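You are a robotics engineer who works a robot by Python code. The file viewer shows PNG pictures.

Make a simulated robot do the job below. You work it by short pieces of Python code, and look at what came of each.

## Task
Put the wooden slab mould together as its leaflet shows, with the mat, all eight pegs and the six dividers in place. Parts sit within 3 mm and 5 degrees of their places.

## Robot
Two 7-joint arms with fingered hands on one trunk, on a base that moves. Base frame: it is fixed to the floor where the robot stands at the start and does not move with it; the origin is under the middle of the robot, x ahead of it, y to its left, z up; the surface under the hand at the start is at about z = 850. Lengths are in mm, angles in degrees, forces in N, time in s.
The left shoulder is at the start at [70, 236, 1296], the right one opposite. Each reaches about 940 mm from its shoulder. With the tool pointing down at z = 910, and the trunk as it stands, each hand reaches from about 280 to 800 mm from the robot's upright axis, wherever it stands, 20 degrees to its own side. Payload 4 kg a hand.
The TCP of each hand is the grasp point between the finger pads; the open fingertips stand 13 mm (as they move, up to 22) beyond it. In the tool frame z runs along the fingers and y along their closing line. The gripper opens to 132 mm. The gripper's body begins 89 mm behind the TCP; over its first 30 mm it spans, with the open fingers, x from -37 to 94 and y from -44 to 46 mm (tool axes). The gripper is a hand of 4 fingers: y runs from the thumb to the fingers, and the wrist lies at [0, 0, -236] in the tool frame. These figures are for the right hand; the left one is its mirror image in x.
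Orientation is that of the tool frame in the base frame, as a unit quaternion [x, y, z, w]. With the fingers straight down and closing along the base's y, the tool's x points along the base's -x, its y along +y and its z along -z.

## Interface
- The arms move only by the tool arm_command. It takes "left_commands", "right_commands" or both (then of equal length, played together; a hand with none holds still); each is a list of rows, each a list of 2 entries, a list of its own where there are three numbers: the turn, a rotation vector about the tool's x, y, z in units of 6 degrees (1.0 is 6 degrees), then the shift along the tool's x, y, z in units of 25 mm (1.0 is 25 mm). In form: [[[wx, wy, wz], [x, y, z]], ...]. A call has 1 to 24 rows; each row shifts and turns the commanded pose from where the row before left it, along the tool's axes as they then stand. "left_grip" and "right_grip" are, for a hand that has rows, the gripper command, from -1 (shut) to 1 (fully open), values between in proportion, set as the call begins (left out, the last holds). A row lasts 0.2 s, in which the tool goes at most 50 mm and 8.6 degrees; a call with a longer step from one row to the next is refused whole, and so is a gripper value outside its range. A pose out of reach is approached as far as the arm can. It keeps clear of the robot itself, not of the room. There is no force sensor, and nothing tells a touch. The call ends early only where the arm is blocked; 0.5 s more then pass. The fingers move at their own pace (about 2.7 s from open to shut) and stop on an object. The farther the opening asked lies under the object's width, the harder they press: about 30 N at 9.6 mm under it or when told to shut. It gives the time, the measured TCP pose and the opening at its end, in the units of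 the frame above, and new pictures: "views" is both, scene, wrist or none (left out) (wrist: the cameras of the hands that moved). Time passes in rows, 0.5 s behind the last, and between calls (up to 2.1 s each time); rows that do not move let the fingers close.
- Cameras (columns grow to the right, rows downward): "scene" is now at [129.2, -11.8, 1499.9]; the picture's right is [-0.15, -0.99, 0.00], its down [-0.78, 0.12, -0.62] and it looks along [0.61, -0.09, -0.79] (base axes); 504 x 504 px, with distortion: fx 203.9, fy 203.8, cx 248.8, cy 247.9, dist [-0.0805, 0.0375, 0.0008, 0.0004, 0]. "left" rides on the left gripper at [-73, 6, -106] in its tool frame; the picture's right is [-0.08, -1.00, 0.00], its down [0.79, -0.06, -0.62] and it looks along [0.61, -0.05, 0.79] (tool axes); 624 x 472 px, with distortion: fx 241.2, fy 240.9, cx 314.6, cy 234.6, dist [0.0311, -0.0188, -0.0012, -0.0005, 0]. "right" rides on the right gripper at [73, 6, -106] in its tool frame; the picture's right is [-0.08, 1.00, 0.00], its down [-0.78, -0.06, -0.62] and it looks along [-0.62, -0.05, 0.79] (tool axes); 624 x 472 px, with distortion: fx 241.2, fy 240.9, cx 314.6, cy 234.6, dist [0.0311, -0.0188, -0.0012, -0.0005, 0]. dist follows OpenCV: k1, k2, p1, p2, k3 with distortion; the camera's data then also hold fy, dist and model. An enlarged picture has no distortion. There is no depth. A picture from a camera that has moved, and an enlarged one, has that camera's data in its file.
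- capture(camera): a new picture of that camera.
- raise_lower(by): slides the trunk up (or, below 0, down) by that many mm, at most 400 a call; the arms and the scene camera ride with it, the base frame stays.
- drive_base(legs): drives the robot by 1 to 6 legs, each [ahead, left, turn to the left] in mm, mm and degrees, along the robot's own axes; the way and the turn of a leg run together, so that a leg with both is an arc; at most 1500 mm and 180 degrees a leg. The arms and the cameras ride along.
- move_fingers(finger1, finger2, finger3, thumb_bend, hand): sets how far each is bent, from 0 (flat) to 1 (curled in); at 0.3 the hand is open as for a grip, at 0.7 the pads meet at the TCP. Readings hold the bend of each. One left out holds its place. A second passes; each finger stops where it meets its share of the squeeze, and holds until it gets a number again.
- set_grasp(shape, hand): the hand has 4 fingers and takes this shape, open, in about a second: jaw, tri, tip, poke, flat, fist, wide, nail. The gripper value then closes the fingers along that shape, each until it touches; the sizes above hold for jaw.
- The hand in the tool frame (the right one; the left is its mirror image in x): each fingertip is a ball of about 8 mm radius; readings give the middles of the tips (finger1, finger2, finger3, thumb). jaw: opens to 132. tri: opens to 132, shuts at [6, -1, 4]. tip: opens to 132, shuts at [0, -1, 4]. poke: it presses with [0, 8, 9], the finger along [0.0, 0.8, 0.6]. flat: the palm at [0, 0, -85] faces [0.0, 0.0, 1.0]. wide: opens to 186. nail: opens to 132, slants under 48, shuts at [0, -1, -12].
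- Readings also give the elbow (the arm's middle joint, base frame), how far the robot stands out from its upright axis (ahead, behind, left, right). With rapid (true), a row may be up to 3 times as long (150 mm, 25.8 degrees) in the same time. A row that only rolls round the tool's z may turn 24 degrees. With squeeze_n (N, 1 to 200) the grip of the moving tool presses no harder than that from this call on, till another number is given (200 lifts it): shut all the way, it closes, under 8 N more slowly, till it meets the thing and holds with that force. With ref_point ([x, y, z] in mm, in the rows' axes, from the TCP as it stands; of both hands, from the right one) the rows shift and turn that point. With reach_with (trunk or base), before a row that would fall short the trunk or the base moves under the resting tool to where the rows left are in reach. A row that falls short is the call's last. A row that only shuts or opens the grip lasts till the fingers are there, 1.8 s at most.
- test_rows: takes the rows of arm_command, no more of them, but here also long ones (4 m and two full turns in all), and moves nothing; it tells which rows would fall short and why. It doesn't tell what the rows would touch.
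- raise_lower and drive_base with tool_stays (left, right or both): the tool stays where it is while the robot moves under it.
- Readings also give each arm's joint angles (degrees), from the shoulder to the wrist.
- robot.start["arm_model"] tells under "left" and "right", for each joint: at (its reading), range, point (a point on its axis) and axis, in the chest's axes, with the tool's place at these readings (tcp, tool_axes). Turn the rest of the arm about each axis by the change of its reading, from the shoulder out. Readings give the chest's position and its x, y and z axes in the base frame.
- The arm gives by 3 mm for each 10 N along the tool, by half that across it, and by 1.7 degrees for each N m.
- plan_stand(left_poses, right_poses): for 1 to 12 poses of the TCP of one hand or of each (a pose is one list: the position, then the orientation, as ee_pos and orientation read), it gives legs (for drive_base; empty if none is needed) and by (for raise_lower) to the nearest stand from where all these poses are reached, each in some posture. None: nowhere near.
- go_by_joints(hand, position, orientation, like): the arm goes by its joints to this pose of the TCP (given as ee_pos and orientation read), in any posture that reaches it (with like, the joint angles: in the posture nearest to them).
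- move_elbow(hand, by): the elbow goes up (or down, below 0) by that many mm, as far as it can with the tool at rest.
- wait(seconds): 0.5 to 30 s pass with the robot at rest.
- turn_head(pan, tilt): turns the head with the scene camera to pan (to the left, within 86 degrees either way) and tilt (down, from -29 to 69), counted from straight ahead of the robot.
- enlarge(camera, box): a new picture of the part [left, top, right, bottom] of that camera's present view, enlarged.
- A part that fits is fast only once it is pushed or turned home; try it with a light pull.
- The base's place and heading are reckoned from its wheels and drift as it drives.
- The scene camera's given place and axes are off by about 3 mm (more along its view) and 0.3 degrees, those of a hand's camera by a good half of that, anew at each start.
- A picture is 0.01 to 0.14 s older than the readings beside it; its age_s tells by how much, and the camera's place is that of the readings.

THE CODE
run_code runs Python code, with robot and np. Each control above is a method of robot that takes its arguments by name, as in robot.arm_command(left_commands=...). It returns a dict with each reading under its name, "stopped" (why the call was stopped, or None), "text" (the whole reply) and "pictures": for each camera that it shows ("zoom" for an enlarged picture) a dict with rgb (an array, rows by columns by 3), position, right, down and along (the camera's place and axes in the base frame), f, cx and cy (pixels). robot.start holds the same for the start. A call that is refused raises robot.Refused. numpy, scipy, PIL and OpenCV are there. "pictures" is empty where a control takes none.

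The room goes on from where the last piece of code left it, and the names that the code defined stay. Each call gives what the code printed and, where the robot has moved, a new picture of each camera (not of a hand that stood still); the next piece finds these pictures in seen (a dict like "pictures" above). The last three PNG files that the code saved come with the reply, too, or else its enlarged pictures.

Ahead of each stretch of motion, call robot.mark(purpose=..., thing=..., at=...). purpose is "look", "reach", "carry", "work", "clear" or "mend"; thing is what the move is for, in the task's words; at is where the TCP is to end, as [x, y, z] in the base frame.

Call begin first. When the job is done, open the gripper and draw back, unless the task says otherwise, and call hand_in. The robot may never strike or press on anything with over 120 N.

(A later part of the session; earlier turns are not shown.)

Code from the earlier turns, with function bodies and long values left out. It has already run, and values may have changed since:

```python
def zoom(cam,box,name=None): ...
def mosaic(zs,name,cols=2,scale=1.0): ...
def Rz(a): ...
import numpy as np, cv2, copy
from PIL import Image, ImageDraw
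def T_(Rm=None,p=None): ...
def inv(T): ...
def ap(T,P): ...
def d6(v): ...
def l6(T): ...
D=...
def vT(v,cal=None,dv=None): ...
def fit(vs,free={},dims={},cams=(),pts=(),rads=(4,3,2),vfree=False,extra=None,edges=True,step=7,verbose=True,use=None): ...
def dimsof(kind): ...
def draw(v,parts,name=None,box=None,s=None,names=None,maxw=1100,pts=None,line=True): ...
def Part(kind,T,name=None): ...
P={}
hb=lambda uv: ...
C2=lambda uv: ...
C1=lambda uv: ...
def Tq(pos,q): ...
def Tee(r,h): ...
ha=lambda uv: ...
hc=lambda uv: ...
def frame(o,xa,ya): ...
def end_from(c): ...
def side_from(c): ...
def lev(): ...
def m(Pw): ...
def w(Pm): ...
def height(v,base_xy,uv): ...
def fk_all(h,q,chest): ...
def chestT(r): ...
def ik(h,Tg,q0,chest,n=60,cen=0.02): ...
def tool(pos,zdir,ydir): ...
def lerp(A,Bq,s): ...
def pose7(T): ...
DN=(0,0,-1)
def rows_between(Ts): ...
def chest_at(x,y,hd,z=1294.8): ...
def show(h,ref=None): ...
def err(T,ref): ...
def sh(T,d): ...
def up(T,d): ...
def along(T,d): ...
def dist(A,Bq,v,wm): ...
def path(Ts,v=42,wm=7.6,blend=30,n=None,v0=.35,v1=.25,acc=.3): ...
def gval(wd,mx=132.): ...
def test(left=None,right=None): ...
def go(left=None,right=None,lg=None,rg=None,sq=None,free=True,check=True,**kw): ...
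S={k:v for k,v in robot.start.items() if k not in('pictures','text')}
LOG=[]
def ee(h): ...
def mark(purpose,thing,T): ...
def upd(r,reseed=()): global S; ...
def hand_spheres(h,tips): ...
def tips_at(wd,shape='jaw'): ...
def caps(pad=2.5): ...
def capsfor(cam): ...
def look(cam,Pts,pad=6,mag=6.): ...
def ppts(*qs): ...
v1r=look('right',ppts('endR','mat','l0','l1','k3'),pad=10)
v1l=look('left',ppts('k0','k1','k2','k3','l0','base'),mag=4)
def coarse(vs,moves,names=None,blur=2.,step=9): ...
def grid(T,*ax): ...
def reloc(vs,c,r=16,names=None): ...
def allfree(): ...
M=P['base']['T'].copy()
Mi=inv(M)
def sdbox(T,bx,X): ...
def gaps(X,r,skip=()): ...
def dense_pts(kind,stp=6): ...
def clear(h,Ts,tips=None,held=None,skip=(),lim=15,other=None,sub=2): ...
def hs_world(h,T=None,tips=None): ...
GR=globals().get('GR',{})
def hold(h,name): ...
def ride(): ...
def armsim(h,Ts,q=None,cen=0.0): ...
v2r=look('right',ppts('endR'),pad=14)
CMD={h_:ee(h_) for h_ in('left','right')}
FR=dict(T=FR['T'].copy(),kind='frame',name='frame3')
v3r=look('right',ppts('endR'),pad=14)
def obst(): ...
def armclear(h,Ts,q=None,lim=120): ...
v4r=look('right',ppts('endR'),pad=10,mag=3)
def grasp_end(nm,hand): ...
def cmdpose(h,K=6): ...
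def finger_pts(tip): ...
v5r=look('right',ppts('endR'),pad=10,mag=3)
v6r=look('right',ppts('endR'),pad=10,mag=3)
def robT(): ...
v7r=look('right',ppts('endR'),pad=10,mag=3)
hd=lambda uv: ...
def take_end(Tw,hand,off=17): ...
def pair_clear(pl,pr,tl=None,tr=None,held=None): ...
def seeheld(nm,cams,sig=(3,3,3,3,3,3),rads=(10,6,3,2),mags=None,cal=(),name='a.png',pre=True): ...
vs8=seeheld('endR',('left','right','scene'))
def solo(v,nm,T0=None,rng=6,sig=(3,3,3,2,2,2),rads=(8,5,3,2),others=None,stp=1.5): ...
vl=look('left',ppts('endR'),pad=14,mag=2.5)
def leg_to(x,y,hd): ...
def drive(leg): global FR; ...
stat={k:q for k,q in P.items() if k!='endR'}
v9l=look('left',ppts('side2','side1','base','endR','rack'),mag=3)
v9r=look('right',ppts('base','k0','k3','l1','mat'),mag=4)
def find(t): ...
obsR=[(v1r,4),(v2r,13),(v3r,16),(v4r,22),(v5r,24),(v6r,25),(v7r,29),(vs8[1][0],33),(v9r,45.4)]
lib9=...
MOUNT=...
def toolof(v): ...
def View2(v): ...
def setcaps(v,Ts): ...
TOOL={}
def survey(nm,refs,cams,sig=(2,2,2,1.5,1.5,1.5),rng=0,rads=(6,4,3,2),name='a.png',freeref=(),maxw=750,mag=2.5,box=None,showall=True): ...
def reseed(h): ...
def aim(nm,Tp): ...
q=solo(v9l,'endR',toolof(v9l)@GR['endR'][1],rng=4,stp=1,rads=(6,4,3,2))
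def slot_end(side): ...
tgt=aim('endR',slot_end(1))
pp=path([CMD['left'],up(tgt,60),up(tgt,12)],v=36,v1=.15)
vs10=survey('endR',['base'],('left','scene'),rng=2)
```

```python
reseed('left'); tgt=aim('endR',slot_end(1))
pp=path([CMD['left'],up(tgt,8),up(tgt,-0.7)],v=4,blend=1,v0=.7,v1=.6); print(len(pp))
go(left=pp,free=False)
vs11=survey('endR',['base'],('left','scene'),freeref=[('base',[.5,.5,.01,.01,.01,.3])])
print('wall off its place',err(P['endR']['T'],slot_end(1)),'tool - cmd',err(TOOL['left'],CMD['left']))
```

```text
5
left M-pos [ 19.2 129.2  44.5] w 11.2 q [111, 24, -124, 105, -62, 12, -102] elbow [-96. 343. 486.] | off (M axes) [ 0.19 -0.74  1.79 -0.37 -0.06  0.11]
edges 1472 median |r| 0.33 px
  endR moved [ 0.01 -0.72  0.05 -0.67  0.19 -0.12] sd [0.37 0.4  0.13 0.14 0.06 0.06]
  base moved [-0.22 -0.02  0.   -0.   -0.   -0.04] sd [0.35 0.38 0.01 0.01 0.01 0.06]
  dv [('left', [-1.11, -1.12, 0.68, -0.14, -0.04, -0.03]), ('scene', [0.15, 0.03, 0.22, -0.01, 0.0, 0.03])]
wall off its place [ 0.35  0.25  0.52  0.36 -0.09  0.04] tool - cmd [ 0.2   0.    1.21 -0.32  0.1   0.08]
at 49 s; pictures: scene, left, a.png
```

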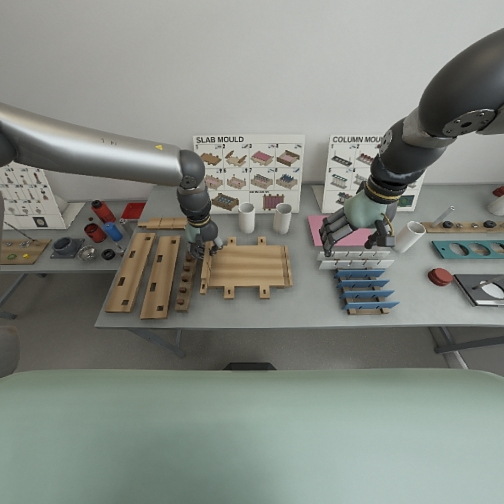

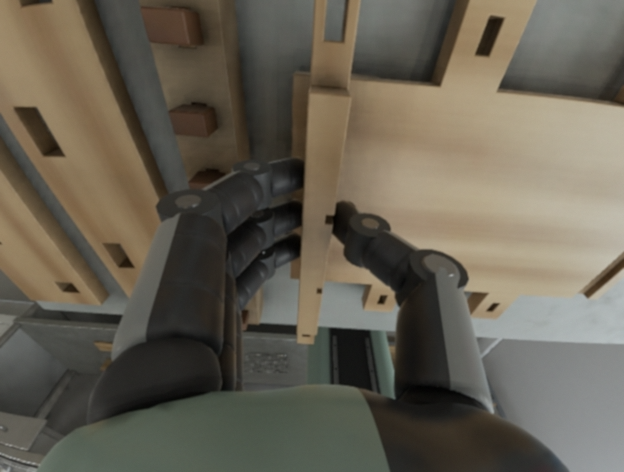

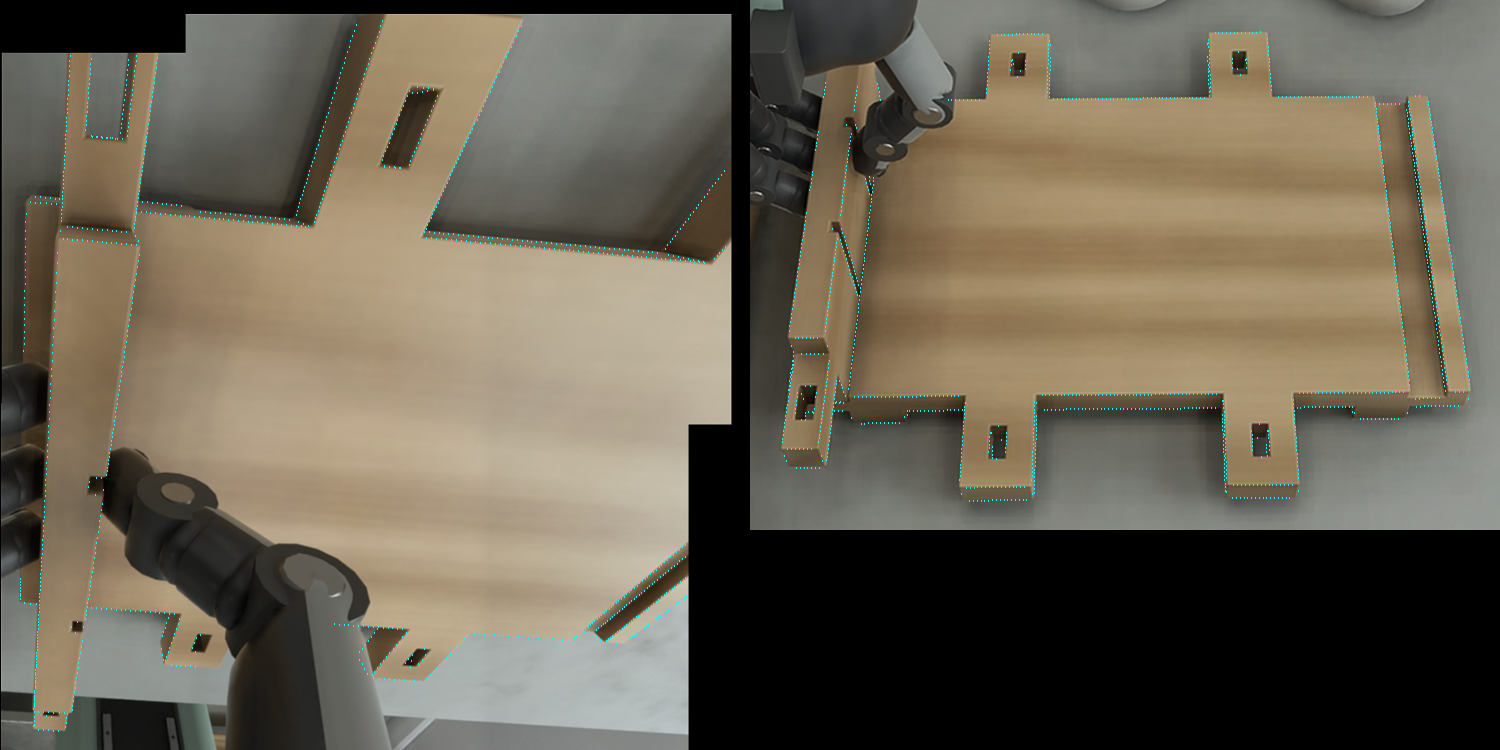

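```python
c=CMD['left']; cp=up(c,-2)
mark('work','end wall',cp); go(left=[cp],free=False)
del GR['endR']; P['endR']['T']=P['endR']['T']@T_(None,[0,0,-.4])
def grasp_end(nm,hand,hh=14.4): return P[nm]['T']@tool([45 if hand=='right' else -45,-D['eT']/2+hh,D['eH']/2+1],(0,-1,0),(0,0,1))
Gp=grasp_end('endL','left')
pl=[cp,up(cp,1),up(cp,2)]+path([up(cp,2),up(c,75),sh(Gp,(-20,-20,95)),up(Gp,25)],blend=40)
midR=robT()@tool([410,-200,1085],DN,(-1,-.3,0)); pr=path([CMD['right'],midR],n=len(pl))
print(len(pl)); clear('left',pl[3:],tips_at(76),lim=50); armclear('left',pl); pair_clear(pl,pr); armclear('right',pr)
mark('reach','end wall',Gp)
go(left=pl,right=pr,lg=gval(76),rg=gval(50),free=False)
vs12=survey('endL',['side1','side2','rack'],('left','scene'),sig=(2,.2,2,.01,1,.01),rng=2)
Gp=grasp_end('endL','left'); print('tool - grasp',err(TOOL['left'],Gp),'tool - cmd',err(TOOL['left'],CMD['left']),S['left_fingertips'])
```

```text
left M-pos [ 19.1 129.1  44.1] w 11.5 q [111, 24, -124, 105, -62, 12, -102] elbow [-96. 343. 486.] | off (M axes) [ 0.11 -0.86  3.39 -0.35 -0.28 -0.36]
20
left gaps: hand-side2 13.4@16, hand-endL 18.6@16, hand-table 26.4@16, hand-side1 28.5@16, hand-endR 29.3@0, hand-peg4 30.3@0, hand-peg5 30.7@0, hand-peg3 32.0@0, hand-base 43.7@0, hand-rack 44.1@0 of 16
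left arm gaps: [] end q [  92.   20. -130.   29.  -70.   35.  -75.] miss 0.0
hand-hand [254, 253, 251, 252, 253, 265, 289, 315, 335, 354, 374, 395, 417, 439, 462, 486, 513, 531, 538, 541]
right arm gaps: [] end q [ 139.   41. -122.  129.  -70.   29.  -24.] miss 0.0
left M-pos [210.6 372.4  12.4] w 74.3 q [94, 21, -133, 34, -66, 36, -72] elbow [-76. 327. 387.] | off (M axes) [ 2.42  1.3  -0.4  -0.34 -0.05 -0.42]
right M-pos [ -78.7 -205.   209.4] w 50.2 q [142, 40, -125, 130, -67, 30, -23] elbow [-230. -449.  596.] | off (M axes) [-0.01  0.   -0.4  -0.26  0.02 -0.1 ]
edges 1933 median |r| 0.43 px
  endL moved [ 0.84 -0.52 -0.35  0.   -0.15  0.  ] sd [0.09 0.1  0.07 0.01 0.04 0.01]
  dv [('left', [-0.35, -0.7, 1.41, -0.27, -0.14, -0.01]), ('scene', [0.33, 0.18, -0.25, 0.05, -0.02, -0.06])]
tool - grasp [-0.34 -1.43 22.73 -0.6   0.16 -0.36] tool - cmd [ 0.13 -1.2  -1.79 -0.61  0.16 -0.5 ] [[-22.4, 46.1, 4.9], [0.5, 45.7, 4.4], [23.7, 45.4, 4.6], [0.9, -47.5, 2.6]]
at 54 s; pictures: scene, right, left, a.png
```

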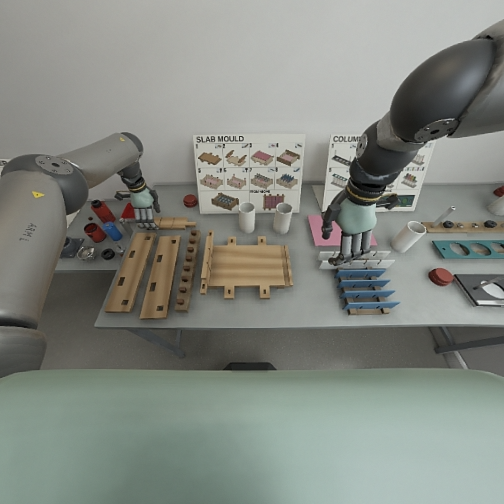

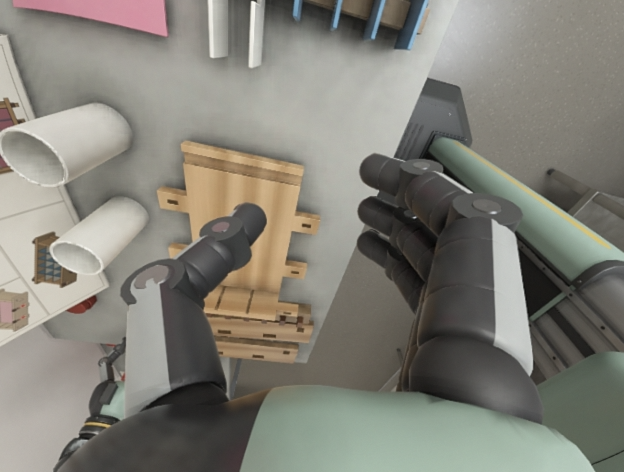

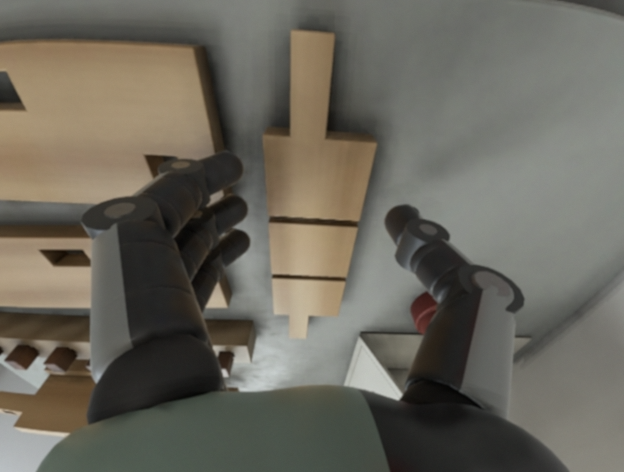

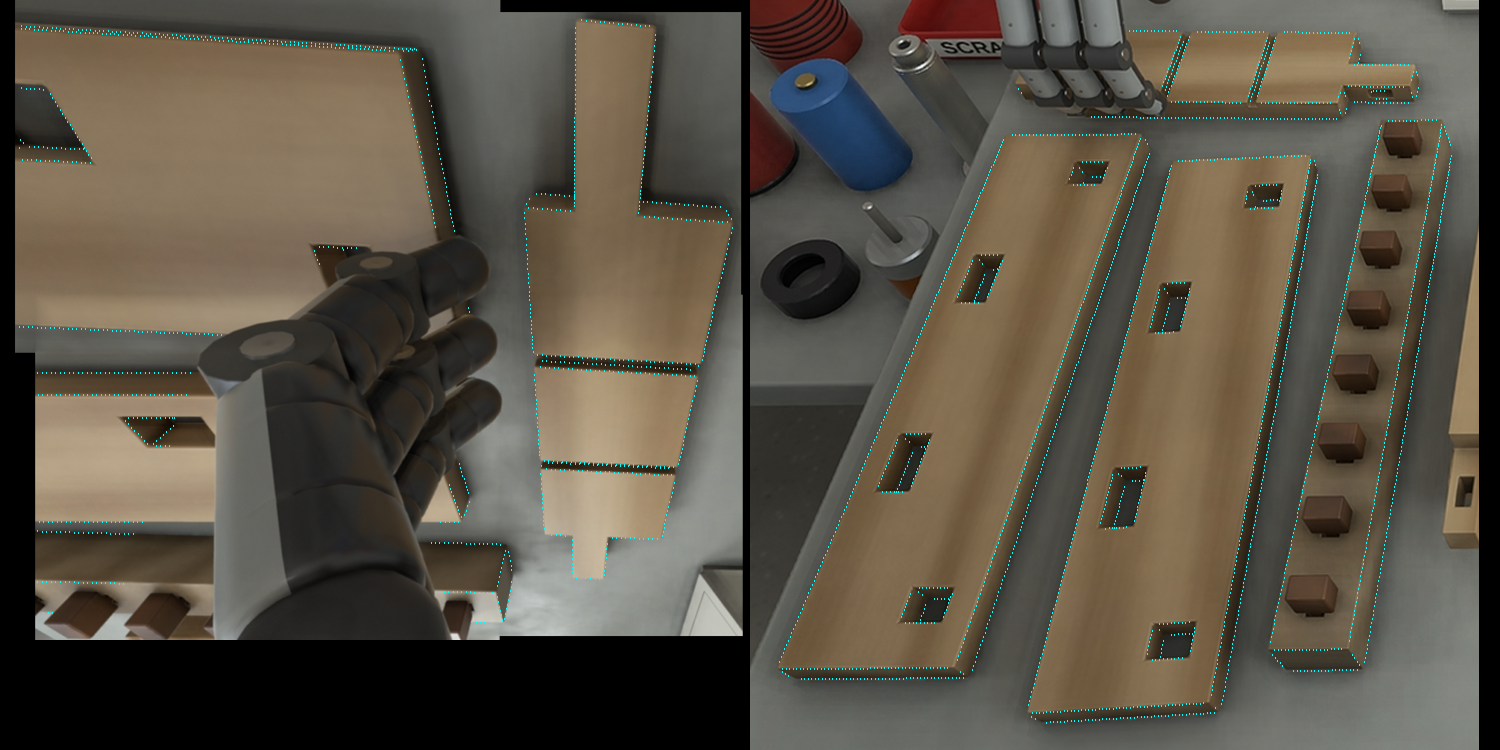

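```python
reseed('left')
tp=np.array(S['left_fingertips']); tp[:3,1]-=3; tp[3,1]+=3
for dx in (0,1,2,3):
    print(dx,end=' '); clear('left',[sh(Gp,(dx,0,10)),sh(Gp,(dx,0,0))],tp,lim=10)
G1=sh(Gp,(2,0,-0.5)); pp=path([CMD['left'],up(G1,14),G1],v=9,blend=3,v0=.5,v1=.4); print(len(pp))
go(left=pp,lg=gval(70),free=False)
vs13=survey('endL',['side1','side2'],('left',),sig=(.5,.2,.5,.01,.3,.01))
print('tool - cmd',err(TOOL['left'],CMD['left']),'tips in wall frame',ap(inv(P['endL']['T'])@TOOL['left'],S['left_fingertips']).round(1).tolist())
```

```text
0 left gaps: hand-side2 -1.7@1, hand-table 1.8@1, hand-endL 5.8@1 of 1
1 left gaps: hand-side2 -0.9@1, hand-table 1.8@1, hand-endL 4.8@1 of 1
2 left gaps: hand-side2 -0.2@1, hand-table 1.8@1, hand-endL 3.8@1 of 1
3 left gaps: hand-side2 0.7@1, hand-table 1.8@1, hand-endL 2.8@1 of 1
5
left M-pos [211.8 370.8 -11.2] w 69.6 q [91, 19, -134, 30, -64, 37, -71] elbow [-73. 315. 367.] | off (M axes) [ 1.17 -0.55  1.02  0.26 -0.4   0.14]
edges 826 median |r| 0.38 px
  endL moved [-0.6  -0.14 -0.56 -0.    0.21  0.  ] sd [0.09 0.16 0.09 0.01 0.04 0.01]
  dv [('left', [-1.64, -0.76, 0.33, -0.15, 0.13, -0.12])]
tool - cmd [ 0.07 -0.91  1.13  0.05 -0.31  0.33] tips in wall frame [[-66.3, 2.6, 72.0], [-43.9, 2.5, 71.9], [-20.5, 2.7, 72.0], [-44.3, 5.8, -15.3]]
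at 55 s; pictures: scene, left, a.png
```

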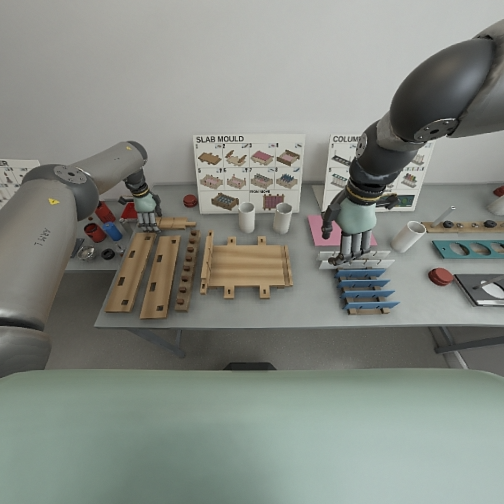

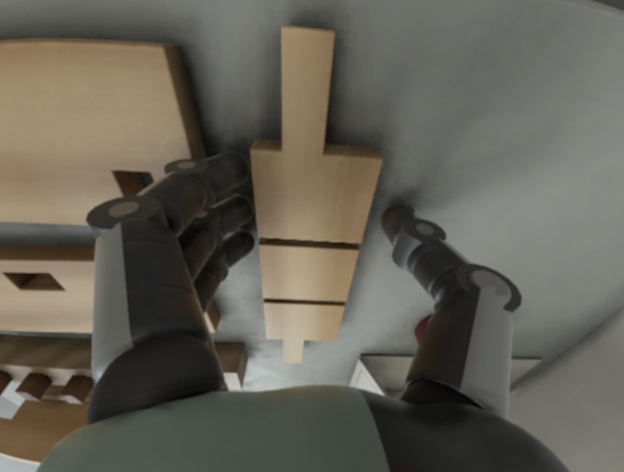

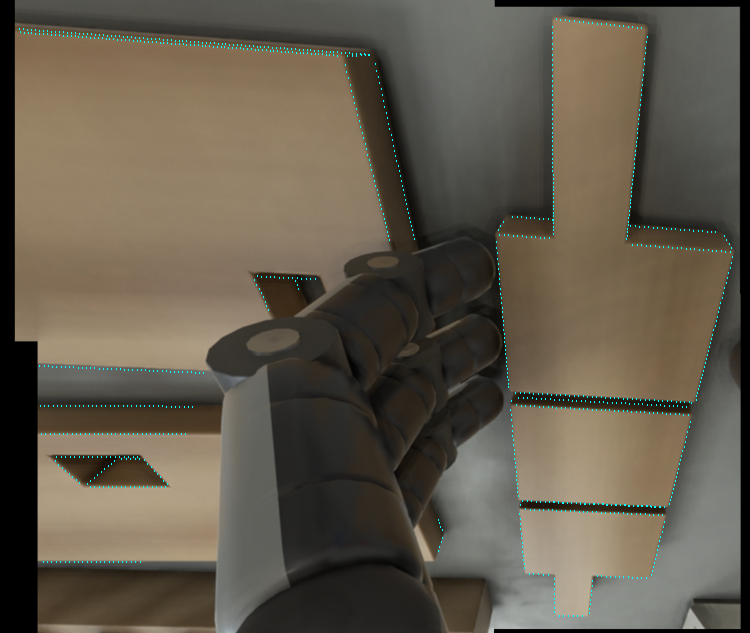

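```python
def about(T,pt,rv): return T@T_(None,pt)@d6(np.r_[0,0,0,rv])@T_(None,-np.array(pt,float))
T1=along(about(CMD['left'],[0,43,4.7],[-2.2,0,0]),(0,0.7,0.4))
go(left=[T1],free=False)
go(left=[T1]*5,lg=-1.0,sq=20,free=False)
vs14=survey('endL',['side1','side2'],('left',),sig=(1,1,1,1,1,1),rng=2)
print('tool - cmd',err(TOOL['left'],CMD['left']),'tips in wall frame',ap(inv(P['endL']['T'])@TOOL['left'],S['left_fingertips']).round(1).tolist())
```

```text
left M-pos [215.2 371.9 -10.8] w 68.1 q [88, 14, -144, 22, -62, 48, -70] elbow [-69. 291. 348.] | off (M axes) [ 5.09  0.57  3.45  0.64 -0.86  0.2 ]
left M-pos [216.1 371.1 -11.4] w 53.8 q [88, 14, -144, 22, -62, 48, -70] elbow [-69. 291. 348.] | off (M axes) [ 6.06 -0.26  2.85  0.49 -1.04  0.13]
edges 603 median |r| 0.53 px
  endL moved [-0.28  1.   -2.03  1.88 -0.3   0.01] sd [0.15 0.39 0.27 0.23 0.14 0.12]
  dv [('left', [-1.63, 0.71, 0.21, 0.2, 0.23, -0.16])]
tool - cmd [ 4.79 -0.1   3.66  0.67 -1.16  0.48] tips in wall frame [[-68.2, 5.0, 60.9], [-45.9, 5.4, 60.9], [-22.1, 5.6, 61.9], [-46.0, 3.4, -9.8]]
at 57 s; pictures: scene, left, a.png
```

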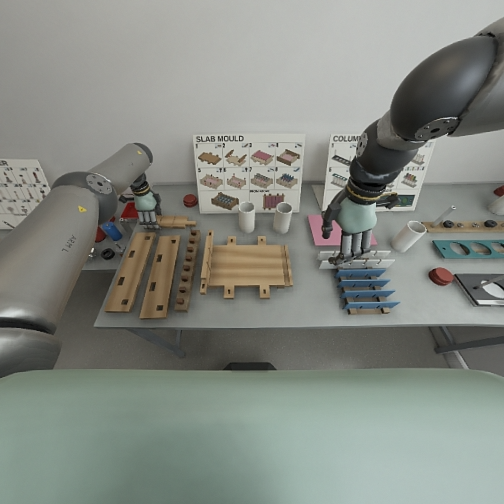

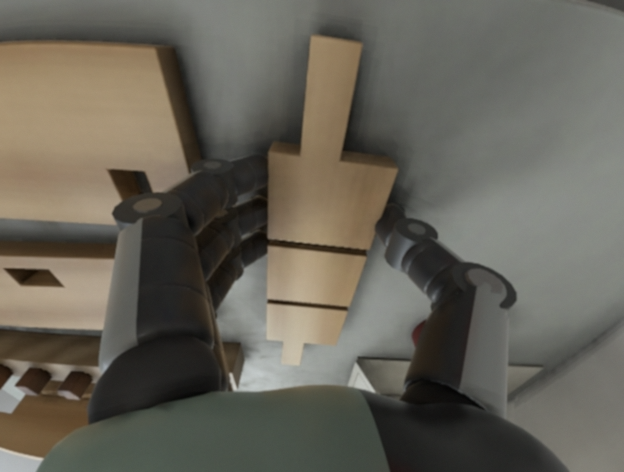

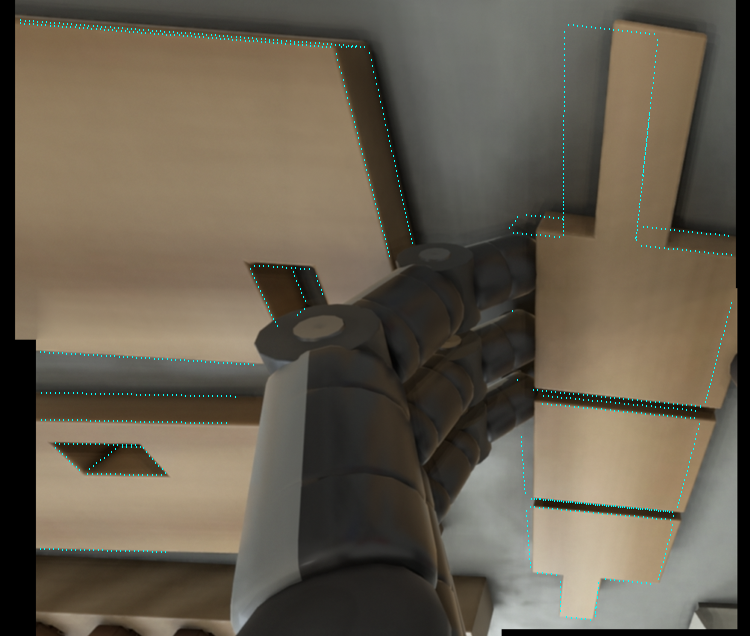

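```python
v=vs14[0]
def coarse2(v,nm,T0,tr,rot,axes_t=(0,1,2),axes_r=(0,1,2),c=(0,0,0),blur=3,others=None):
    q=Part(P[nm]['kind'],T0,nm); pr_={nm:q}; ax=[np.linspace(-tr,tr,9) if i in axes_t else 0 for i in range(3)]+[np.linspace(-rot,rot,9) if i in axes_r else 0 for i in range(3)]
    return coarse([(v,pr_)],grid(T0@T_(None,c),*ax),[nm],blur=blur,step=14)@T0
T0=vs13 and P['endL']['T'].copy()
for tr,rot,bl in ((12,8,6),(3,2,3)): T0=coarse2(v,'endL',T0,tr,rot,(0,1,2),(1,),blur=bl)
q=Part('end',T0,'endL'); fit([(v,{'e':q})],[(q,[2,2,2,2,2,2])],rads=(10,6,4,3,2)); P['endL']['T']=q['T']
print('tips in wall frame',ap(inv(q['T'])@TOOL['left'],S['left_fingertips']).round(1).tolist(),(Mi@q['T']).round(3),S['left_fingertips'])
draw(v,{'e':q},'a.png',maxw=700);
```

```text
edges 430 median |r| 0.24 px
  endL moved [-0.44 -0.01 -0.47 -1.66  0.18 -0.27] sd [0.04 0.1  0.04 0.14 0.03 0.05]
tips in wall frame [[-65.8, 2.7, 67.9], [-43.5, 3.3, 67.1], [-19.7, 3.5, 67.1], [-46.5, 3.3, -3.6]] [[ -0.06  -0.    -1.   246.8 ]
 [ -1.    -0.01   0.06 324.14]
 [ -0.01   1.    -0.   -17.93]
 [  0.     0.     0.     1.  ]] [[-22.4, 31.9, 5.4], [-0.1, 32.2, 4.7], [23.7, 33.4, 4.3], [0.5, -38.5, 3.1]]
a.png box 670 39 scale 0.821
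at 57 s; pictures: a.png
```

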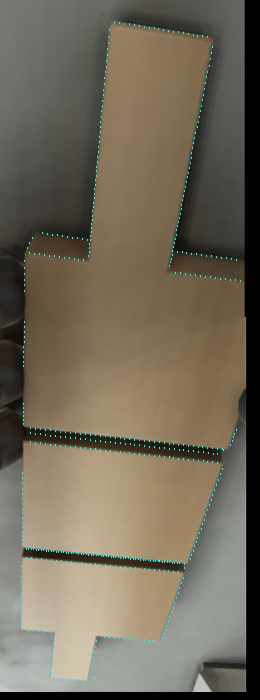

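```python
GR['endL']=('left',inv(TOOL['left'])@P['endL']['T'])
c=CMD['left']
give=robT()@tool([400,15,1040],(0,-1,-1),(0,-1,1)); Tw=give@GR['endL'][1]; take=take_end(Tw,'right')
pl=path([c,sh(c,(3,0,50)),sh(c,(-70,-30,140)),give],v=36,wm=7,blend=35)
pr=path([CMD['right'],along(take,(0,0,-90)),take],v=30,wm=6.5,blend=30); pr=[CMD['right']]*max(0,len(pl)+3-len(pr))+pr; print(len(pl),len(pr))
pair_clear(pl,pr,None,None,'endL'); clear('left',pl[2:],held='endL',lim=60); clear('right',pr,skip=('endL',),lim=60); armclear('left',pl); armclear('right',pr); print(test(left=pl,right=pr))
Image.new('RGB',(8,8)).save('n.png')
```

```text
21 24
hand-hand [551, 549, 537, 518, 499, 475, 454, 422, 383, 344, 306, 269, 234, 200, 167, 136, 106, 80, 61, 40, 20, 16, 15, 15]
free hand-part [498, 488, 467, 441, 416, 388, 360, 333, 306, 281, 258, 239, 215, 194, 172, 149, 125, 103, 85, 65, 35, 20, 18, 18]
left gaps: part-rack 45.1@0, part-peg7 45.7@0, hand-side2 53.6@0, part-side2 54.3@0, part-side1 58.9@0 of 18
right gaps: all > 60 of 23
left arm gaps: [] end q [ 113.   53. -116.  134.  -30.   11.   85.] miss 0.0
right arm gaps: [] end q [ 117.   45. -124.  124.  -21.   14.  -95.] miss 0.0
True
at 57 s; pictures: scene, n.png
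```

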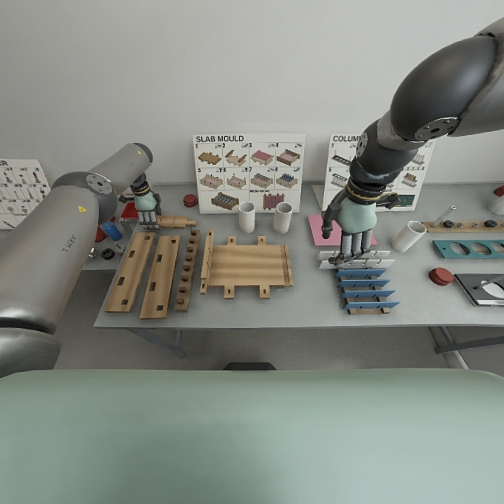

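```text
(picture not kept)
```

```python
mark('carry','end wall',give)
go(left=pl,right=pr,free=False); ride()
def meet(nm,taker,giver,Tg=None):
    vg=look(giver,ppts(nm),pad=20,mag=2.5); vt=look(taker,ppts(nm),pad=20,mag=2.5)
    for v in (vg,vt): View2(v); setcaps(v,{})
    T0=toolof(vg)@GR[nm][1]; c=inv(GR[nm][1])[:3,3]
    for tr,rot,bl in ((6,4,4),(1.5,1,2)): T0=coarse2(vg,nm,T0,tr,rot,(0,1,2),(2,),c,bl)
    qg=solo(vg,nm,T0,rng=0,rads=(8,5,3,2)); GR[nm]=(giver,inv(toolof(vg))@qg['T'])
    qt=solo(vt,nm,qg['T'],rng=6,stp=1.2,sig=(3,3,3,.5,.5,.5),rads=(6,4,3,2)); P[nm]['T']=qt['T']; TOOL[taker]=toolof(vt); TOOL[giver]=toolof(vg)
    print('giver tips',ap(inv(qg['T'])@TOOL[giver],S[giver+'_fingertips']).round(1).tolist())
    print('taker tips',ap(inv(qt['T'])@TOOL[taker],S[taker+'_fingertips']).round(1).tolist(),'cams differ',l6(inv(qg['T'])@qt['T']).round(1))
    mosaic([draw(vg,{'e':qg},maxw=650),draw(vt,{'e':qt},maxw=650)],'a.png')
meet('endL','right','left')
```

```text
left M-pos [-86.9   6.3 160.7] w 53.4 q [91, 55, -91, 133, -45, 8, 82] elbow [-185.  490.  390.] | off (M axes) [ 1.46 -3.66 -4.    0.41 -0.45  0.12]
right M-pos [-30.   -8.2 171.1] w 50.1 q [117, 46, -124, 124, -21, 13, -96] elbow [-178. -475.  487.] | off (M axes) [-2.86 -0.07 -0.12 -0.12 -0.04 -0.03]
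edges 422 median |r| 0.25 px
  endL moved [-0.43  0.42  0.1  -0.1   0.21 -0.42] sd [0.03 0.09 0.04 0.16 0.03 0.05]
edges 237 median |r| 0.54 px
  endL moved [-0.18 -0.85  0.1  -0.75  0.79  0.21] sd [0.15 0.18 0.23 0.16 0.16 0.06]
giver tips [[-66.0, 2.9, 67.6], [-43.7, 3.9, 66.8], [-19.9, 4.7, 66.9], [-46.4, 4.0, -3.8]]
taker tips [[37.7, -29.2, 45.7], [14.8, -29.4, 44.7], [-8.8, -29.6, 44.8], [13.2, 37.2, 47.3]] cams differ [ 1.   1.5  0.1 -0.8  0.8  0.2]
at 63 s; pictures: scene, right, left, a.png
```

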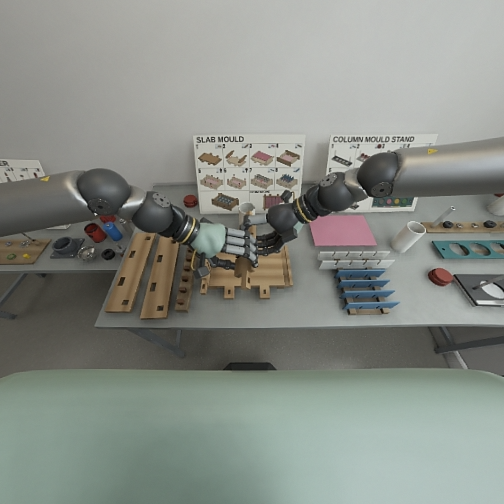

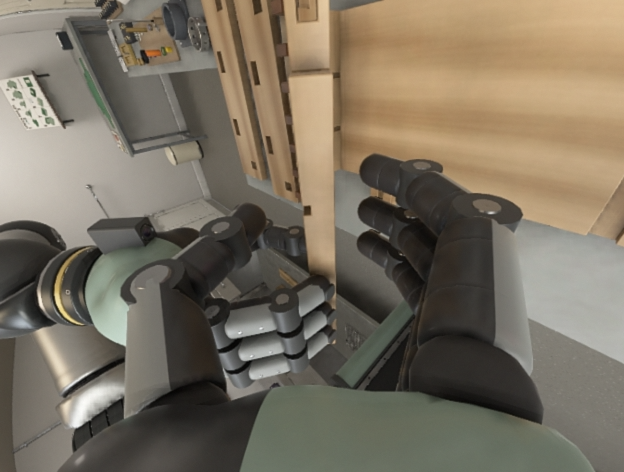

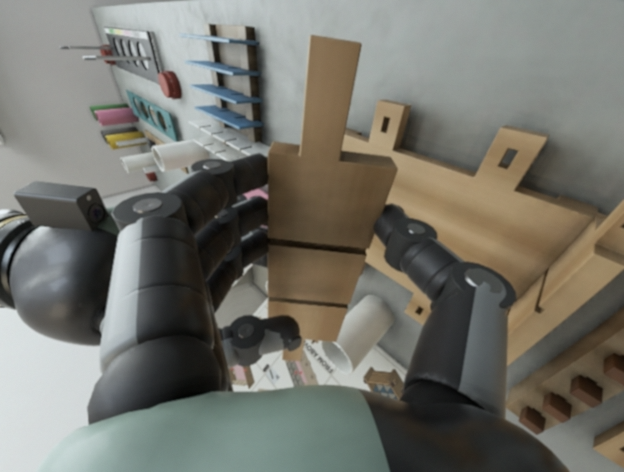

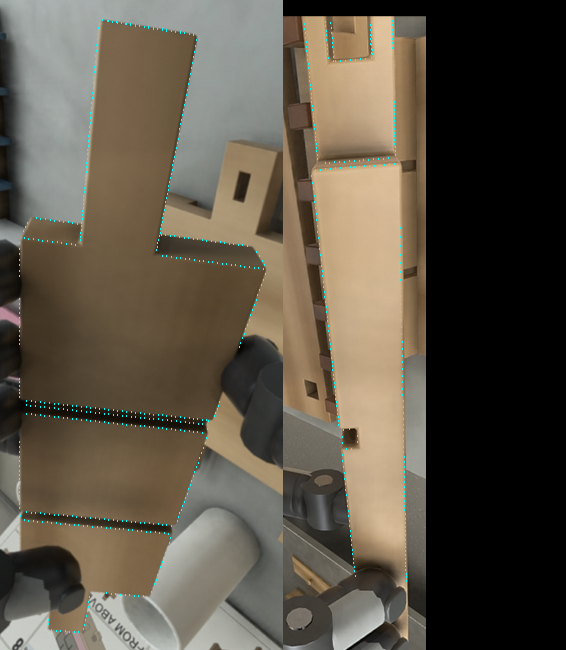

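```python
T1=along(CMD['right'],(2,3.9,0.7))
mark('reach','end wall',T1)
go(right=[lerp(CMD['right'],T1,.6)]+[T1]*7,rg=-1.0,sq=30,free=False); print(S['right_fingertips'])
assert 8<S['right_gripper_width']<15
def inhand(nm,h,T0=None,rng=3,sig=(2,2,2,2,2,2),rads=(6,4,3,2),name='a.png',mag=2.5):
    v=look(h,ppts(nm),pad=14,mag=mag); View2(v); setcaps(v,{})
    q=solo(v,nm,T0,rng=rng,stp=1,sig=sig,rads=rads); P[nm]['T']=q['T']; TOOL[h]=toolof(v); GR[nm]=(h,inv(TOOL[h])@q['T'])
    print('tips',ap(inv(GR[nm][1]),S[h+'_fingertips']).round(1).tolist())
    if name: draw(v,{'e':q},name,maxw=650)
    return v
inhand('endL','right'); reseed('right'); CMD['left']=TOOL['left'].copy()
cr=CMD['right']; cl=CMD['left']; tgt=aim('endL',slot_end(-1))
waitL=M@tool([-40,360,170],DN,(0,-1,0))
pl=[cl]*2+path([cl,along(cl,(0,0,-60)),waitL],v=40); pr=[cr]*5+path([cr,up(tgt,75),up(tgt,12)],v=30,wm=6,v1=.15)
pair_clear(pl,pr,tips_at(85),None,'endL'); clear('right',pr,held='endL',lim=40); clear('left',pl,skip=('endL',),lim=60); armclear('left',pl); armclear('right',pr); print(test(left=pl,right=pr))
```

```text
right M-pos [-25.8 -10.4 167.8] w 12.1 q [117, 46, -124, 124, -21, 13, -96] elbow [-180. -472.  486.] | off (M axes) [-0.65  0.03 -0.19 -0.12 -0.04 -0.03]
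[[23.7, 12.1, 6.7], [-0.3, 14.3, 4.7], [-23.3, 13.6, 4.9], [0.2, -17.6, 3.7]]
edges 323 median |r| 0.46 px
  endL moved [ 0.08 -0.77  3.23  0.53  0.27  0.94] sd [0.15 0.07 0.26 0.08 0.17 0.03]
tips [[39.4, -14.6, 42.8], [15.4, -16.6, 44.3], [-7.6, -15.8, 43.7], [16.0, 15.3, 45.2]]
a.png box 199 -17 scale 0.753
hand-hand [16, 16, 16, 18, 32, 57, 94, 139, 186, 231, 276, 316, 345, 365, 373, 374, 375, 375]
free hand-part [10, 10, 12, 31, 56, 80, 112, 154, 202, 253, 305, 351, 386, 409, 420, 424, 427, 429]
right gaps: part-base 6.0@17, part-tubeB 31.6@15, part-table 32.5@17 of 17
left gaps: all > 60 of 13
left arm gaps: [] end q [ 136.   63. -129.  117.  -84.   19.   49.] miss 0.0
right arm gaps: [] end q [ 116.   22. -129.  108.  -56.   13.  -97.] miss 0.0
True
at 65 s; pictures: scene, right, a.png
```

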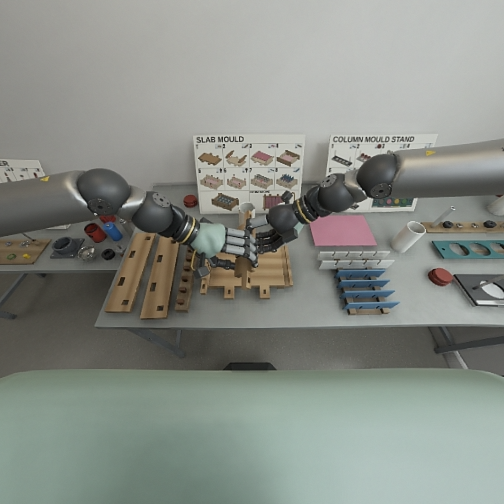

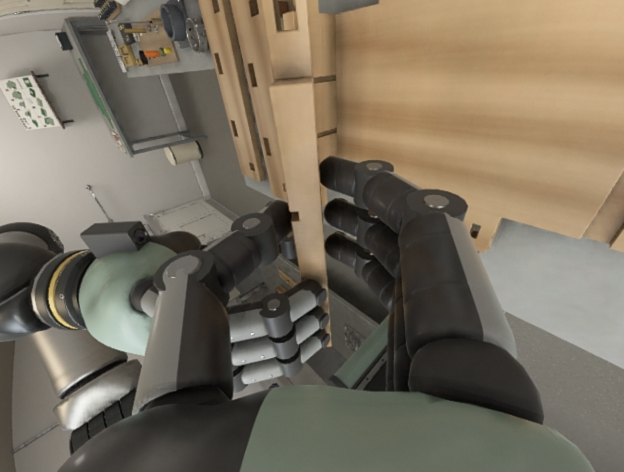

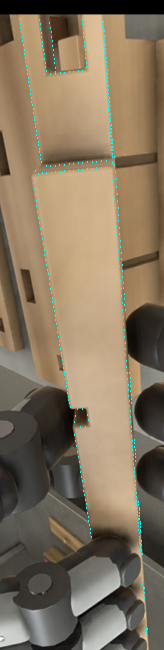

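```python
za=zoom('right',[240,140,400,280]); zb=zoom('left',[230,220,400,380]); mosaic([za,zb],'a.png')
print([ (L['t'],L['right_gripper_width'],L['right_bend']) for L in LOG[-3:]])
```

```text
[(57.4, 50.2, [0.55, 0.55, 0.55, 0.55]), (63.2, 50.1, [0.55, 0.55, 0.55, 0.55]), (65.3, 12.1, [0.67, 0.66, 0.67, 0.66])]
at 65 s; pictures: a.png
```

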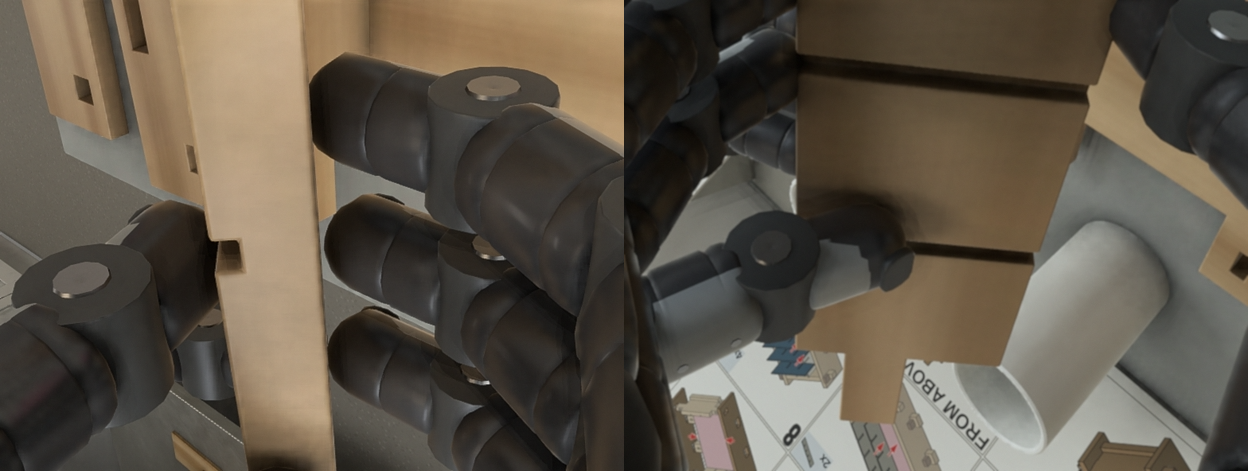

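```python
go(right=[CMD['right']],rg=-1.0,free=False); print(S['t'],S['right_fingertips'],S['right_bend'])
za=zoom('right',[240,140,400,280],'a.png')
```

```text
right M-pos [-25.9 -10.2 167.6] w 11.0 q [117, 46, -124, 124, -21, 13, -96] elbow [-180. -472.  486.] | off (M axes) [ 0.    1.27  0.01 -0.07 -0.01  0.18]
65.8 [[23.1, 13.1, 4.4], [0.5, 12.7, 4.5], [-23.0, 11.3, 4.6], [-0.3, -13.3, 2.5]] [0.67, 0.68, 0.68, 0.67]
at 66 s; pictures: scene, a.png
```

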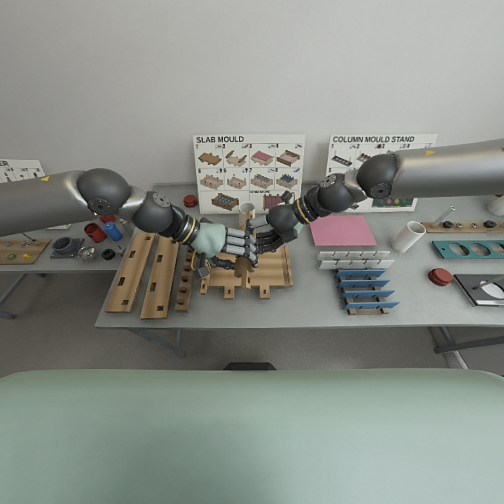

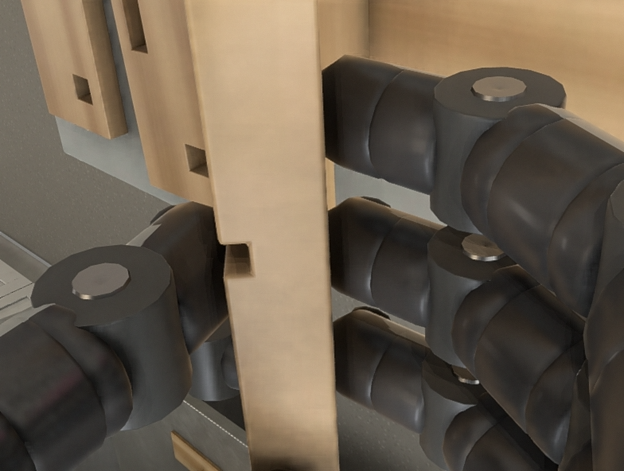

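```python
inhand('endL','right',name=None); tgt=aim('endL',slot_end(-1))
cr=CMD['right']; pr=[cr]*5+path([cr,up(tgt,75),up(tgt,12)],v=30,wm=6,v1=.15)
mark('carry','end wall',tgt)
go(left=pl,right=pr,lg=gval(92),free=False); ride()
inhand('endL','right',name=None,sig=(2,2,2,4,2,3),rads=(10,6,4,3,2))
vs15=survey('endL',['base'],('right','scene'),rng=2)
print('wall off its place',err(P['endL']['T'],slot_end(-1)),'tool - cmd',err(TOOL['right'],CMD['right']))
```

```text
edges 287 median |r| 0.51 px
  endL moved [-0.02  0.71 -1.25 -0.31 -0.16 -0.67] sd [0.15 0.11 0.24 0.11 0.17 0.04]
tips [[39.0, -14.0, 43.7], [16.4, -13.8, 43.3], [-7.1, -12.5, 42.8], [15.4, 12.2, 45.3]]
left M-pos [-40.7 360.5 168.7] w 92.3 q [137, 62, -130, 118, -83, 19, 49] elbow [-268.  525.  505.] | off (M axes) [-0.69  0.5  -1.26 -0.02 -0.02  0.07]
right M-pos [  16.8 -126.7   52.7] w 11.1 q [114, 22, -127, 107, -58, 13, -99] elbow [-112. -353.  505.] | off (M axes) [ 1.41  2.24 -0.96  0.02 -0.03 -0.02]
edges 322 median |r| 0.30 px
  endL moved [ 1.33  2.41 -0.22  2.3  -1.32 -0.38] sd [0.06 0.13 0.09 0.13 0.06 0.03]
tips [[38.8, -13.7, 44.3], [16.2, -13.6, 44.4], [-7.3, -12.6, 44.4], [15.1, 12.4, 45.4]]
edges 1208 median |r| 0.28 px
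  endL moved [-0.1  -1.98 -0.21  0.53 -0.01 -0.14] sd [0.08 0.11 0.14 0.11 0.06 0.03]
  dv [('right', [2.71, -0.09, -0.03, -0.07, 0.18, -0.07]), ('scene', [0.08, -0.03, 0.0, -0.02, -0.0, 0.02])]
wall off its place [ 2.46  1.67 10.9   2.48 -1.3  -0.26] tool - cmd [ 1.2  -0.21 -0.28 -0.05  0.11  0.14]
at 72 s; pictures: scene, right, left, a.png
```

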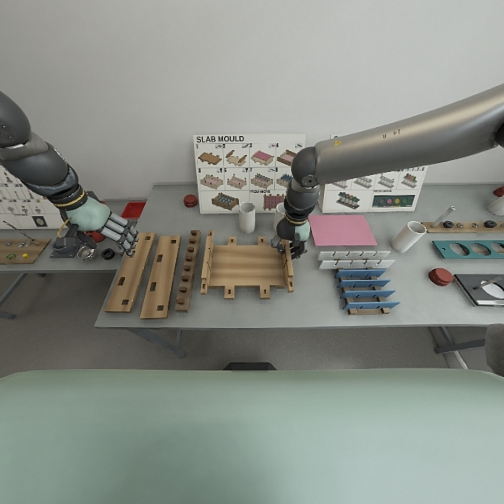

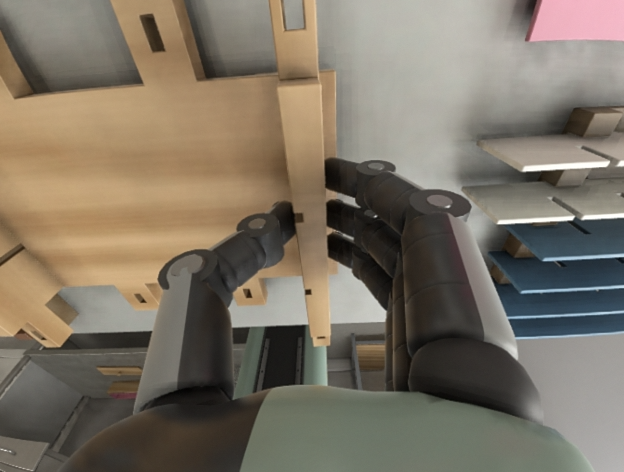

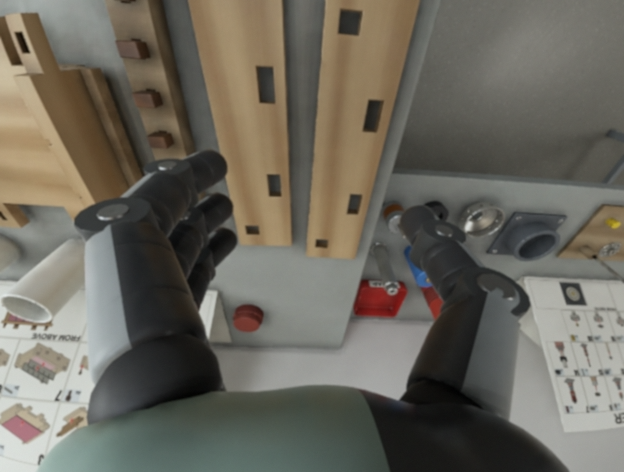

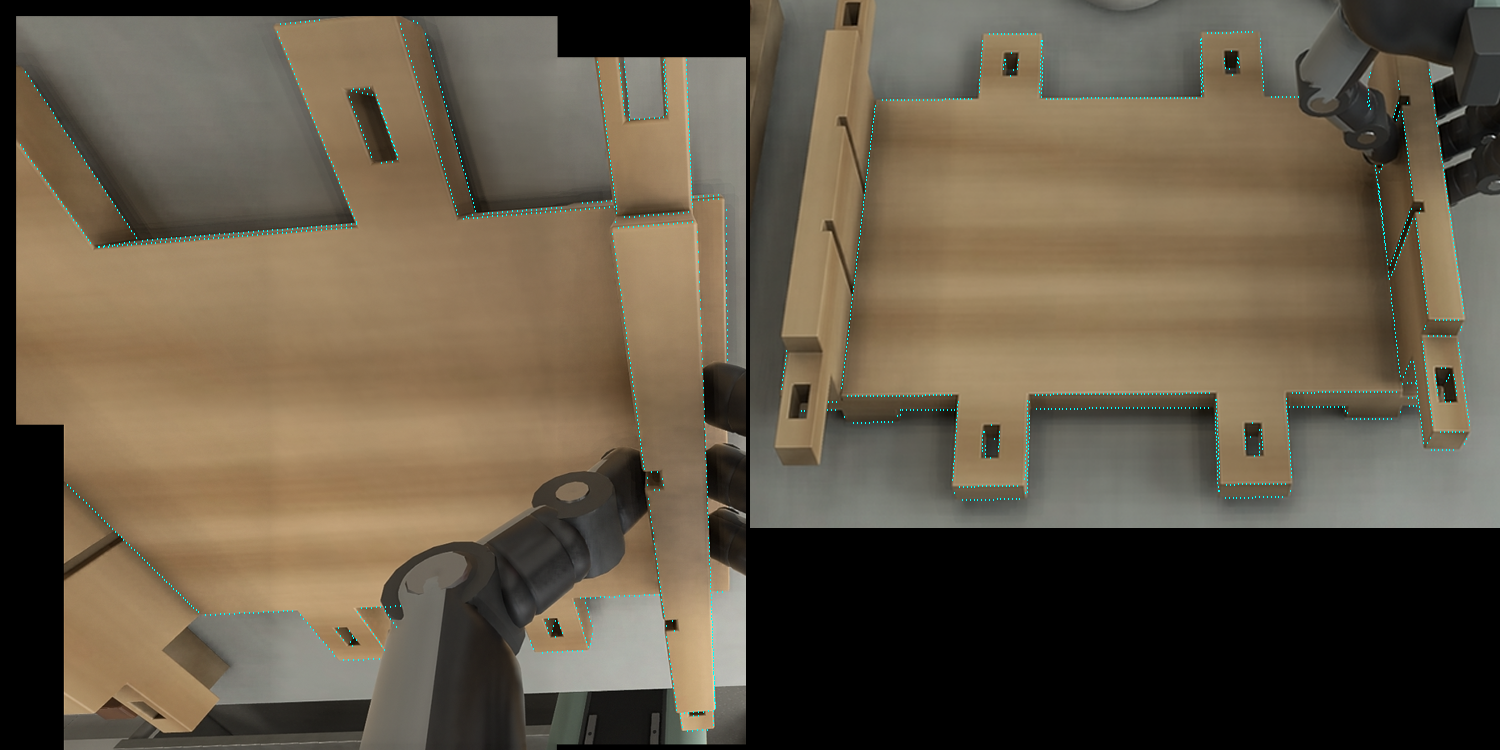

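```python
reseed('right'); tgt=aim('endL',slot_end(-1))
go(right=path([CMD['right'],up(tgt,7.5)],v=4,wm=1.5,v0=.7,v1=.6),free=False)
vs16=survey('endL',['base'],('right','scene'),rng=0)
e=err(P['endL']['T'],slot_end(-1)); print('wall off its place',e,'tool - cmd',err(TOOL['right'],CMD['right']))
if abs(e[1])<1.5 and abs(e[5])<.5:
    reseed('right'); tgt=aim('endL',slot_end(-1))
    go(right=path([CMD['right'],up(tgt,6.5),up(tgt,-1.5)],v=3.5,blend=.5,v0=.7,v1=.6),free=False)
    vs16=survey('endL',['base','endR'],('right','scene'),rng=0,freeref=[('base',[.5,.5,.01,.01,.01,.3]),('endR',[1,1,.5,1,.1,.5])])
    print('wall off its place',err(P['endL']['T'],slot_end(-1)),'other',err(P['endR']['T'],slot_end(1)),'tool - cmd',err(TOOL['right'],CMD['right']))
```

```text
right M-pos [  15.6 -126.7   50. ] w 10.9 q [114, 20, -127, 106, -60, 14, -98] elbow [-104. -339.  502.] | off (M axes) [ 0.33  2.03  0.27 -0.11 -0.21 -0.43]
edges 1180 median |r| 0.33 px
  endL moved [-0.8  -0.32 -1.08 -0.11  0.28 -0.28] sd [0.08 0.1  0.18 0.11 0.08 0.03]
  dv [('right', [1.6, 2.17, -0.19, 0.33, 0.19, 0.02]), ('scene', [0.09, -0.08, -0.14, -0.02, -0.0, 0.0])]
wall off its place [-0.59 -0.05  9.17 -0.42 -0.58 -0.33] tool - cmd [-1.06  0.07  1.81 -0.13 -0.61 -0.28]
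right M-pos [  15.3 -126.    41.2] w 10.9 q [113, 20, -127, 105, -59, 14, -100] elbow [-100. -339.  495.] | off (M axes) [-0.01  2.83  0.49  0.14  0.13  0.08]
edges 1386 median |r| 0.35 px
  endL moved [-0.23 -0.08 -0.4  -0.13 -0.04 -0.06] sd [0.36 0.37 0.18 0.11 0.09 0.06]
  base moved [ 0.05  0.12 -0.    0.   -0.   -0.06] sd [0.33 0.36 0.01 0.01 0.01 0.06]
  endR moved [-0.11  0.03  0.28  0.19 -0.06 -0.02] sd [0.35 0.38 0.14 0.19 0.07 0.06]
  dv [('right', [1.0, 2.51, 0.29, 0.42, 0.23, -0.05]), ('scene', [-0.02, -0.26, -0.01, -0.03, -0.01, 0.02])]
wall off its place [ 0.49  0.14  2.07 -0.27 -0.55  0.26] other [ 0.28  0.1   0.41  0.17 -0.03  0.08] tool - cmd [-0.01  0.45  3.39 -0.09 -0.3   0.2 ]
at 74 s; pictures: scene, right, a.png
```

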